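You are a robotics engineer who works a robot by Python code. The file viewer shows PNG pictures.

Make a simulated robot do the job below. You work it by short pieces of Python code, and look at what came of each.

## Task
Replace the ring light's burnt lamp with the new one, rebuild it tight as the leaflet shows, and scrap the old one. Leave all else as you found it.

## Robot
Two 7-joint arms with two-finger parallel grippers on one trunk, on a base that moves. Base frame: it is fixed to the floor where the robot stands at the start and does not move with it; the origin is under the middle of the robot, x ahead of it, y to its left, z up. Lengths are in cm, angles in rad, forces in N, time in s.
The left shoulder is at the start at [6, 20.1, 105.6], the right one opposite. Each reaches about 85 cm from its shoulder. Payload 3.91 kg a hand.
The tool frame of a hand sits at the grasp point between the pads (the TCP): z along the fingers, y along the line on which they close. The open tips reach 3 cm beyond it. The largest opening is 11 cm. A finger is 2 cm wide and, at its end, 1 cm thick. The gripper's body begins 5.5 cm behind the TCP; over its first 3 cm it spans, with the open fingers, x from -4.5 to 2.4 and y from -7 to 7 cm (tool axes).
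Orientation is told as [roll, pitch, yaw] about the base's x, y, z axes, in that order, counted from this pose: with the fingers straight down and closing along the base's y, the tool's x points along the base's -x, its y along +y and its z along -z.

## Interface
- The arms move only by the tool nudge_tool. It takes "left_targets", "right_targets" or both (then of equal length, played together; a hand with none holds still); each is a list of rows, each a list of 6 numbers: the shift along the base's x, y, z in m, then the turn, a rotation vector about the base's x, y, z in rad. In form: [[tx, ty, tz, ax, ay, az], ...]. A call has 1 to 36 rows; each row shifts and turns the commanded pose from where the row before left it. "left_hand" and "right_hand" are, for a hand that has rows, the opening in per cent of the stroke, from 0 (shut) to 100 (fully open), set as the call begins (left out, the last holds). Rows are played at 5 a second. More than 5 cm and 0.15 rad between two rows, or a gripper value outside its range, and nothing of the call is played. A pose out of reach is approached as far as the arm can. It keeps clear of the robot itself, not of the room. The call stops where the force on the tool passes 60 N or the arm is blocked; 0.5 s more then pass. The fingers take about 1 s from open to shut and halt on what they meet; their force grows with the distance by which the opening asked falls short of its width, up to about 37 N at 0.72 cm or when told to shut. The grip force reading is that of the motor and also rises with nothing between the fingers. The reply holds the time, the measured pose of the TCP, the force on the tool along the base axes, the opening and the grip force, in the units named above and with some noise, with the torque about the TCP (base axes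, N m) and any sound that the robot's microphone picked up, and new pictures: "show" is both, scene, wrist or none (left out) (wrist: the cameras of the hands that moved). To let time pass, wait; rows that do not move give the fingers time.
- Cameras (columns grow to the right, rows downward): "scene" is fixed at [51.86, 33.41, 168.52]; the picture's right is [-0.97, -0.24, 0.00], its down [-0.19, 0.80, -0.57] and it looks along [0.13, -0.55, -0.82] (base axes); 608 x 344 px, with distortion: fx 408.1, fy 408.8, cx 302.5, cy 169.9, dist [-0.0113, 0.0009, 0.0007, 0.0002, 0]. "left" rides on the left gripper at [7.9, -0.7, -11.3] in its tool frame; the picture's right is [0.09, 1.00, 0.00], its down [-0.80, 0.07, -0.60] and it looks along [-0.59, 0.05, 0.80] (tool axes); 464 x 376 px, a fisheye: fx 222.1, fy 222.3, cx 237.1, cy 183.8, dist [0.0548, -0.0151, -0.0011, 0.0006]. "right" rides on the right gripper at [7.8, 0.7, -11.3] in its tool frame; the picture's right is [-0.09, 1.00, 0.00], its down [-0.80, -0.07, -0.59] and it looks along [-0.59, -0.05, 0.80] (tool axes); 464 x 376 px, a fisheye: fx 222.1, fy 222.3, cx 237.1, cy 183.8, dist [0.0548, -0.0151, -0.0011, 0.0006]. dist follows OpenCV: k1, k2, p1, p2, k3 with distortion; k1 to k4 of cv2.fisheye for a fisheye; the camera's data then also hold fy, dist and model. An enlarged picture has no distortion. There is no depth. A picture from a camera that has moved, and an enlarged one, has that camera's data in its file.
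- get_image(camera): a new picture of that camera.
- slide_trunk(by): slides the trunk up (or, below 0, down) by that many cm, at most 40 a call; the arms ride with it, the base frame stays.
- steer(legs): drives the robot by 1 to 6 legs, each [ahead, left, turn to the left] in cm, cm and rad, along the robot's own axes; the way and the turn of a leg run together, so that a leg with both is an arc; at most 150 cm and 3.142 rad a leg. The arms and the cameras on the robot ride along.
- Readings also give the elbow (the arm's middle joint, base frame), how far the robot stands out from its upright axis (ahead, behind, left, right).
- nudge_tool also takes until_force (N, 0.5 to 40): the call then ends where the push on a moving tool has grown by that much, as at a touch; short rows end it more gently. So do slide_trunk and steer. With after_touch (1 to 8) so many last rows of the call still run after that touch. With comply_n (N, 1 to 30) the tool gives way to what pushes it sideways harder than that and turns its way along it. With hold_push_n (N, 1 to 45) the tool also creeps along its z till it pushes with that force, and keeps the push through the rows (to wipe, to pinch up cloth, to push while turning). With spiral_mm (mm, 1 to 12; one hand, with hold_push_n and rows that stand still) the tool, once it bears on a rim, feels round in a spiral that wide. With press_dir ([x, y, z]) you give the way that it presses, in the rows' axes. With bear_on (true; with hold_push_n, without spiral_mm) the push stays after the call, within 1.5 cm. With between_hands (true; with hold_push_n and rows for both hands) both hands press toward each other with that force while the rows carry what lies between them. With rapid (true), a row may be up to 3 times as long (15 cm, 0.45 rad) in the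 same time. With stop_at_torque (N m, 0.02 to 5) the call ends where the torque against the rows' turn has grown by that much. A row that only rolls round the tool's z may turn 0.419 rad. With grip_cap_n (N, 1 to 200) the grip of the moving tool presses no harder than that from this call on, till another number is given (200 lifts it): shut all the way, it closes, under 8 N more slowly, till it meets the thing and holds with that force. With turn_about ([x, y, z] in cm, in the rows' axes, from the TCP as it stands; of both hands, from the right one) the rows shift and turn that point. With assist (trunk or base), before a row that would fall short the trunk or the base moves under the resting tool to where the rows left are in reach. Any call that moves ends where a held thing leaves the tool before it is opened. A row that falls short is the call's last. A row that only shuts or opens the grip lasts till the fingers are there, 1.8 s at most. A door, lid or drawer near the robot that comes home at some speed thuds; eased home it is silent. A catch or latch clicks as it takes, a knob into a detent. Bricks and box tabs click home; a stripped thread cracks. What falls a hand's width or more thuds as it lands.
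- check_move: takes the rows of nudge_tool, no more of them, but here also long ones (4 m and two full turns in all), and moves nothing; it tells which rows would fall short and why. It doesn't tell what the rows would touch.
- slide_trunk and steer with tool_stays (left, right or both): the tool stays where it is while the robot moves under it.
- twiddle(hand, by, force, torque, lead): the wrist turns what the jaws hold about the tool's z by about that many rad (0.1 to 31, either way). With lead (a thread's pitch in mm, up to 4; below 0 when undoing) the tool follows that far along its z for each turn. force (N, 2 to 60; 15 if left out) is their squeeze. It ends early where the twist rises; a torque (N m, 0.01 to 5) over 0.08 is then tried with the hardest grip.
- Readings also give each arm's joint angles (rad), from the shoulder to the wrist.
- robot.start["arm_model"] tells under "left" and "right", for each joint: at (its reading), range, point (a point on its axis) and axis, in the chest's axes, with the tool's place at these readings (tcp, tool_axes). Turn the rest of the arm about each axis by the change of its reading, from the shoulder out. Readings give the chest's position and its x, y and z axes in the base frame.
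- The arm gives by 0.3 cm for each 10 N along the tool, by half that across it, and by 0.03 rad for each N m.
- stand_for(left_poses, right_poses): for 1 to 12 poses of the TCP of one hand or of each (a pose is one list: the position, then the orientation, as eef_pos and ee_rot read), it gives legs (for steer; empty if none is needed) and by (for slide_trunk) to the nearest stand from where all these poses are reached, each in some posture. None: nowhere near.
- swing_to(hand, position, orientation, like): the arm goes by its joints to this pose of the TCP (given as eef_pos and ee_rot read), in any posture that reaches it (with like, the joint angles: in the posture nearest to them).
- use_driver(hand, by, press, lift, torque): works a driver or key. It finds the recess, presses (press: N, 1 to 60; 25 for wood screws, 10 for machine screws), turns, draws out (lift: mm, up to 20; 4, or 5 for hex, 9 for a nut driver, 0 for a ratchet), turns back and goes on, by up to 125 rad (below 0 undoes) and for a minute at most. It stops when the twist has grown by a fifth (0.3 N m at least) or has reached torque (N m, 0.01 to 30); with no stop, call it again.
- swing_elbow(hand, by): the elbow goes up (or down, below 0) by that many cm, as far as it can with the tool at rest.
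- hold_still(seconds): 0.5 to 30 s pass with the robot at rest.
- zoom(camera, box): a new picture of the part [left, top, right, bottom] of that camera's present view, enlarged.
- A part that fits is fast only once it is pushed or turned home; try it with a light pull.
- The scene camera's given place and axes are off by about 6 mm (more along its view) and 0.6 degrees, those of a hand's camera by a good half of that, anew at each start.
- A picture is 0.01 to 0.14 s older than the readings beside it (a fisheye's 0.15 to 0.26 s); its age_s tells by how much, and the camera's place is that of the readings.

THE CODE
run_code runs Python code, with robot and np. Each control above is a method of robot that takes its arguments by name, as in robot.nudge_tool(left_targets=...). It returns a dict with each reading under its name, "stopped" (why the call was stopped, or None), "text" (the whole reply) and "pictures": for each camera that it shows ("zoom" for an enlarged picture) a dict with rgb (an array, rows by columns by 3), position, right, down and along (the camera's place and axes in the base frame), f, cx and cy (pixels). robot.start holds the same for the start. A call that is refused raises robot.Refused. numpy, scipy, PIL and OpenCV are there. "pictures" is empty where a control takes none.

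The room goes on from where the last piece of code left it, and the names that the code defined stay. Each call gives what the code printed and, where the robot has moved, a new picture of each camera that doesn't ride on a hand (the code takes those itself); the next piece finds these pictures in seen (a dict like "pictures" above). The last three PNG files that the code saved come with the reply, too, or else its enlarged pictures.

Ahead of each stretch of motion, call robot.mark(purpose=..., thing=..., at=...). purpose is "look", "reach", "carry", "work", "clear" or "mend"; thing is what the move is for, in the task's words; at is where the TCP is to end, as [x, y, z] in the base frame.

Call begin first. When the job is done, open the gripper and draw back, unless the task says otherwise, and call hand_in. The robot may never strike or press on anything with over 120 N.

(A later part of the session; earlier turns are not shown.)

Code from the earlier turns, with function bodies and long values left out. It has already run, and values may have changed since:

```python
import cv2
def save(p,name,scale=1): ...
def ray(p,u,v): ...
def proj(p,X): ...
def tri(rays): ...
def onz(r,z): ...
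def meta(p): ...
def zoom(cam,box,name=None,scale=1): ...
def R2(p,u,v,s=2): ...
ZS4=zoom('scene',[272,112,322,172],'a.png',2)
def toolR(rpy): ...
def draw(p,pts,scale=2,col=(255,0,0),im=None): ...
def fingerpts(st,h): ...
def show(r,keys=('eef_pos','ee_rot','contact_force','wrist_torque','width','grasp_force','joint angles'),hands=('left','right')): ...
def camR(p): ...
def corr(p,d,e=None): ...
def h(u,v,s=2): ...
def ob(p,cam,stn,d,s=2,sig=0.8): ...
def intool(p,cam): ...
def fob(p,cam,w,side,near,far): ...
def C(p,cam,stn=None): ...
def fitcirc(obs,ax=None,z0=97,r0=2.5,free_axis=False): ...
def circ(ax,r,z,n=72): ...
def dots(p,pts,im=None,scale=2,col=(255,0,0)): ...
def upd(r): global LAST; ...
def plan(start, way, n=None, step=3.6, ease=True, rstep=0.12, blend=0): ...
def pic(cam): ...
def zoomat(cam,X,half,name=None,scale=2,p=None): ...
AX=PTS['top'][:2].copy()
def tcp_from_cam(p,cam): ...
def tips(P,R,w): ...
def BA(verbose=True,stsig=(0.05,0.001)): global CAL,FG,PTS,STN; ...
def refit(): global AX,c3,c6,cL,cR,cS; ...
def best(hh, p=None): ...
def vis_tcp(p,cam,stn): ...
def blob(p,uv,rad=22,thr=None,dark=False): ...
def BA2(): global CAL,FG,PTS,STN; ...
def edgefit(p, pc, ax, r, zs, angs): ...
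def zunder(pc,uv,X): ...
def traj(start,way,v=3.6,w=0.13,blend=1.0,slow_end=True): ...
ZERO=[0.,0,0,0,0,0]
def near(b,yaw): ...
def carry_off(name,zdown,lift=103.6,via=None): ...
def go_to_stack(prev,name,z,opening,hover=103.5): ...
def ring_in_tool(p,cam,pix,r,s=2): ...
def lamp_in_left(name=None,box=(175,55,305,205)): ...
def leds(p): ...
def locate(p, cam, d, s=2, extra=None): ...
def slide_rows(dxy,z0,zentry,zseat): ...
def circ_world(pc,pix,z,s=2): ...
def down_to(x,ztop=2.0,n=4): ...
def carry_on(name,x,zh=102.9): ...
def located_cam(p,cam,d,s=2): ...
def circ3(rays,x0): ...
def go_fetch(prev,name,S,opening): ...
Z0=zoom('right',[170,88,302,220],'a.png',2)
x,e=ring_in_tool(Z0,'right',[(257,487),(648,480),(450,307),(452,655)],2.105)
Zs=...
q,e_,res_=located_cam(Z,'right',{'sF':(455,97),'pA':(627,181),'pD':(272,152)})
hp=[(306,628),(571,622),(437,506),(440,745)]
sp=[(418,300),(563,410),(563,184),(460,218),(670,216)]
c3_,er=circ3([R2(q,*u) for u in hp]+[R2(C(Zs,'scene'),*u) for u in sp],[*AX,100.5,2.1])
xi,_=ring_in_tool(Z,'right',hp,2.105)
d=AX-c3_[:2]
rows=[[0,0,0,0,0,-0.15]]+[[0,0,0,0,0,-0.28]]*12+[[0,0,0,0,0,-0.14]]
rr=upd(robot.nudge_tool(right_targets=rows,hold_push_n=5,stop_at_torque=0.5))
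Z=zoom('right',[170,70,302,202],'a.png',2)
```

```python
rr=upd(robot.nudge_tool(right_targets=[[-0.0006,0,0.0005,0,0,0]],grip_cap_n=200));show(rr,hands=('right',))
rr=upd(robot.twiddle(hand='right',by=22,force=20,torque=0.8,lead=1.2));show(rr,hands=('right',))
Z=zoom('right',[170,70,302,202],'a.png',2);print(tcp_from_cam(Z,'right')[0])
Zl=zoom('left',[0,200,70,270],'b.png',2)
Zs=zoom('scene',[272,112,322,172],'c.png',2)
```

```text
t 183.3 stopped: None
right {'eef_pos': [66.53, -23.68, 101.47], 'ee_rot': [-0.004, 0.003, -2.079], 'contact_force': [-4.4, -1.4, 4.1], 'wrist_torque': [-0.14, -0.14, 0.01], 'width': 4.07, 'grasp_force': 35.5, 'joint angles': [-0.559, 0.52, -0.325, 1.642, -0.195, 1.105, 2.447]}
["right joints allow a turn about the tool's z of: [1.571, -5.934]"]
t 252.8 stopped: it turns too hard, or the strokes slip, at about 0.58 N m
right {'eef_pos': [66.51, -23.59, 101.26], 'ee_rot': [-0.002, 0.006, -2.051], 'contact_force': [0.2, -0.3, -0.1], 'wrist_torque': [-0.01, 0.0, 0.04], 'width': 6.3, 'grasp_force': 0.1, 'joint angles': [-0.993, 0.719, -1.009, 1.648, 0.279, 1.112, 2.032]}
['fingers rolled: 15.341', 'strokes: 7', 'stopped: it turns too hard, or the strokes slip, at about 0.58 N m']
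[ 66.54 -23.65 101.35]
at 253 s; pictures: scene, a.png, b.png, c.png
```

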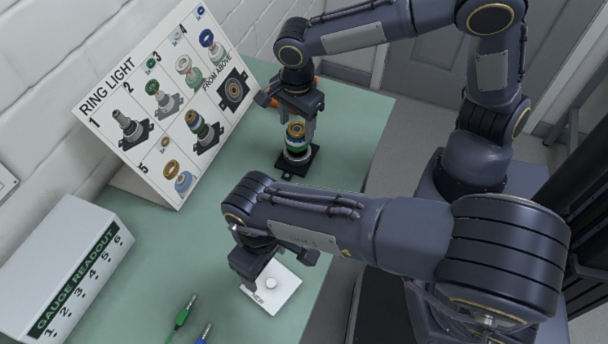

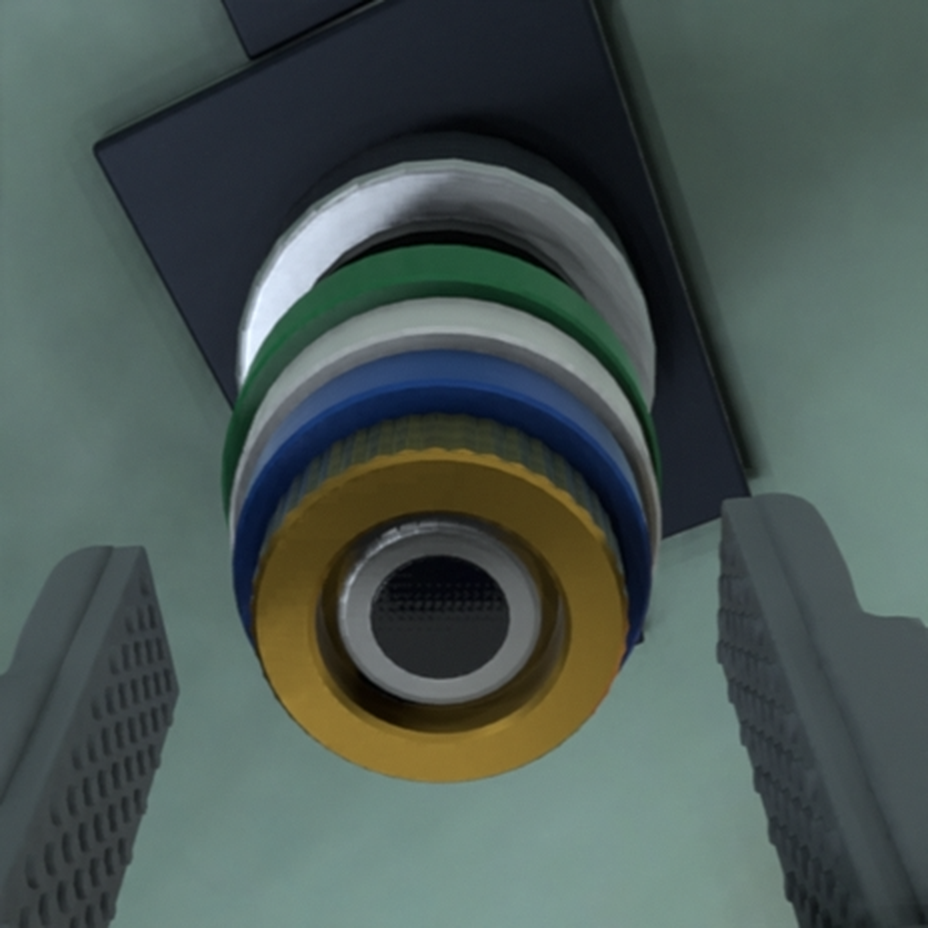

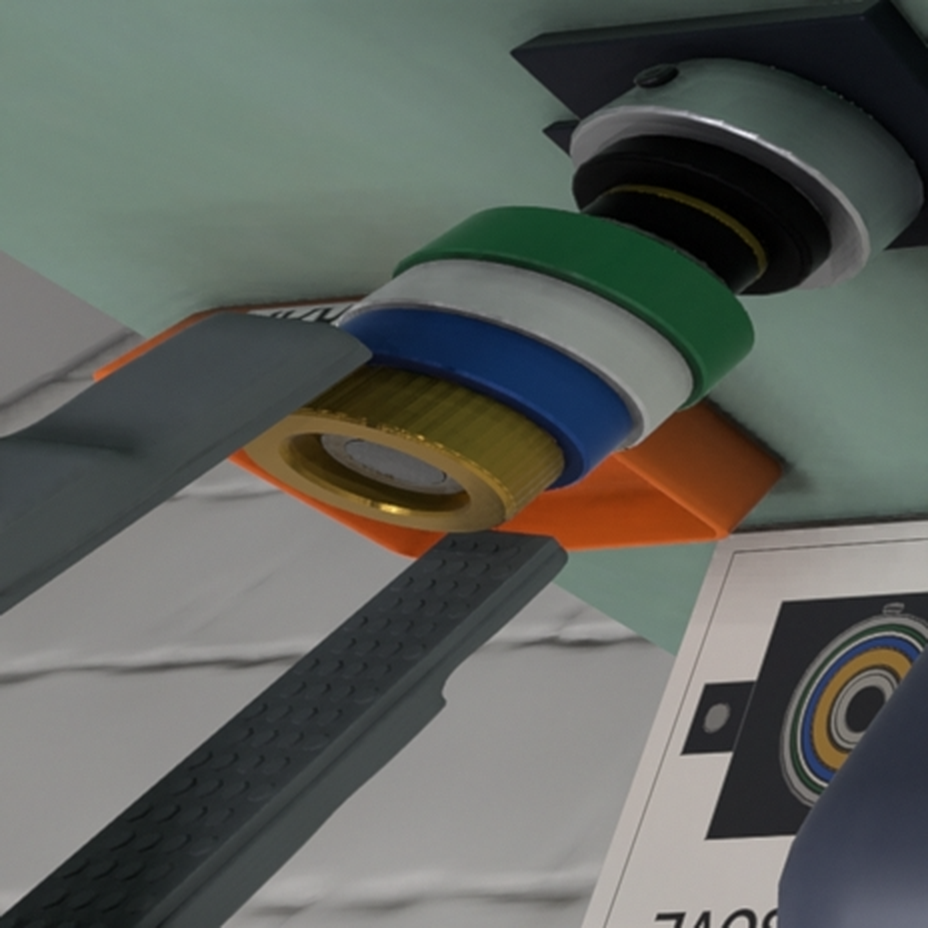

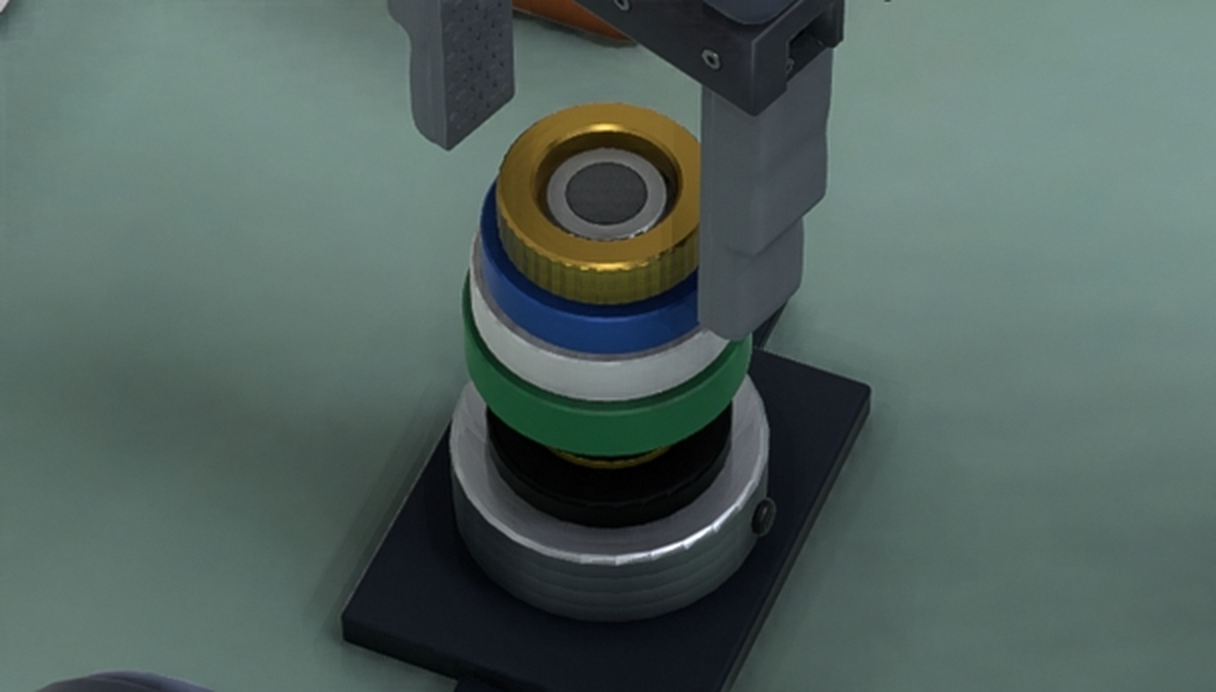

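```python
a_=ZS4['rgb'][40:160,235:345].astype(np.float32).mean(2);b_=Zs['rgb'][40:160,235:345].astype(np.float32).mean(2)
m=np.zeros_like(a_,np.uint8);cv2.ellipse(m,(68,55),(56,48),0,0,360,1,-1);m[:,105:]=0
w_=np.eye(2,3,dtype=np.float32);print('nut shift against the start, px (0.04 cm each):',cv2.findTransformECC(a_,b_,w_,cv2.MOTION_TRANSLATION,(3,100,1e-6),m,3)[1][:,2])
b=best('right');yw=b[5]
rows,Q=traj(b,[[b[0],b[1],105,yw,2.0],[59,-33,113,yw,3.4]])
ck=robot.check_move(right_targets=rows)['text'];print(ck)
if ck.startswith('every'):
    robot.mark(purpose='clear',thing='ring light',at=[59,-33,113])
    rr=upd(robot.nudge_tool(right_targets=rows+[ZERO],right_hand=100));show(rr)
    Zl=zoom('left',[0,190,70,260],'a.png',2)
    Zs2=zoom('scene',[235,55,365,190],'b.png',2)
    Zs3=zoom('scene',[272,112,322,172],'c.png',2)
```

```text
nut shift against the start, px (0.04 cm each): [-0.34  0.05]
every row is in reach
t 254.8 stopped: None
left {'eef_pos': [64.34, 8.44, 99.83], 'ee_rot': [0.004, 0.002, -0.354], 'contact_force': [-0.4, 0.2, 0.7], 'wrist_torque': [0.01, 0.0, 0.02], 'width': 7.49, 'grasp_force': 0.0, 'joint angles': [-0.185, 0.382, -0.07, 1.777, -0.377, 1.058, -0.04]}
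right {'eef_pos': [59.17, -33.21, 113.02], 'ee_rot': [0.0, 0.005, -2.053], 'contact_force': [-1.1, 0.0, 0.7], 'wrist_torque': [0.0, -0.02, 0.03], 'width': 11.0, 'grasp_force': 0.1, 'joint angles': [-1.351, 0.279, -1.325, 1.688, -0.077, 1.393, 2.105]}
["right joints allow a turn about the tool's z of: [1.92, -5.236]"]
at 255 s; pictures: scene, a.png, b.png, c.png
```

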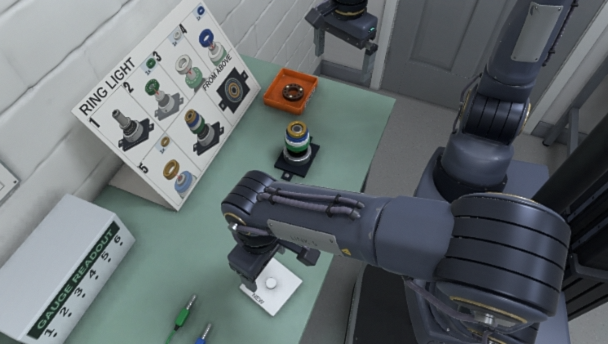

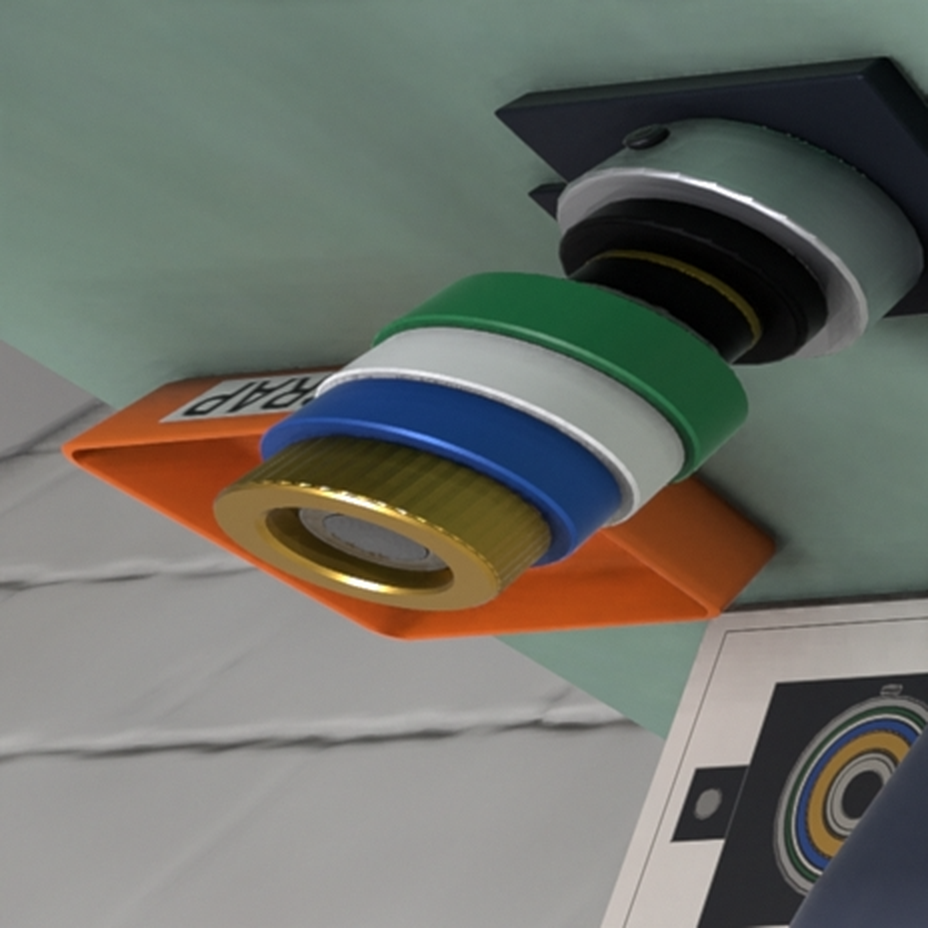

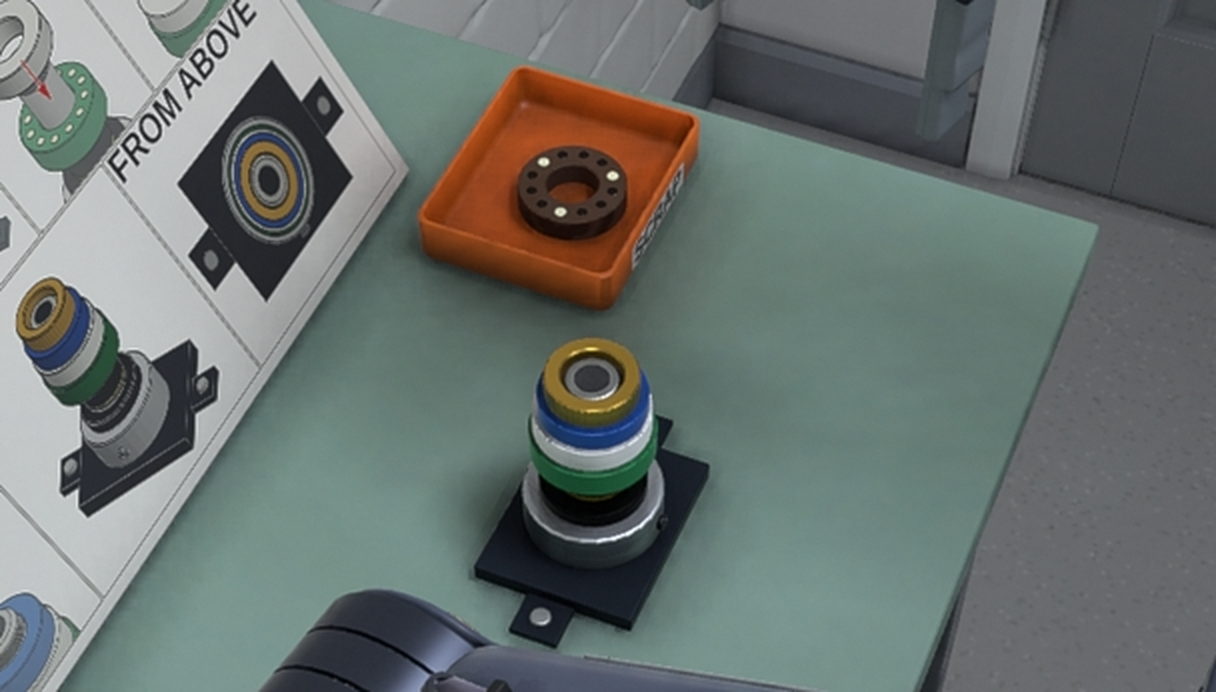

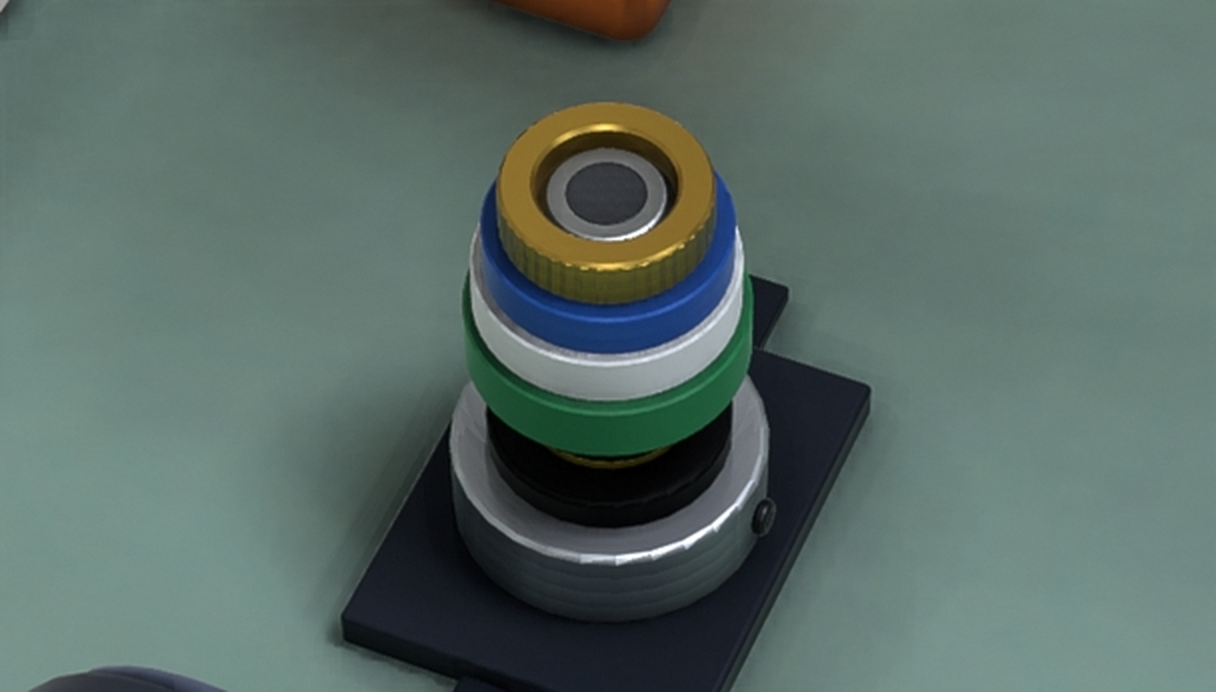

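Request:
hand_in()

```text
Handed in.
```

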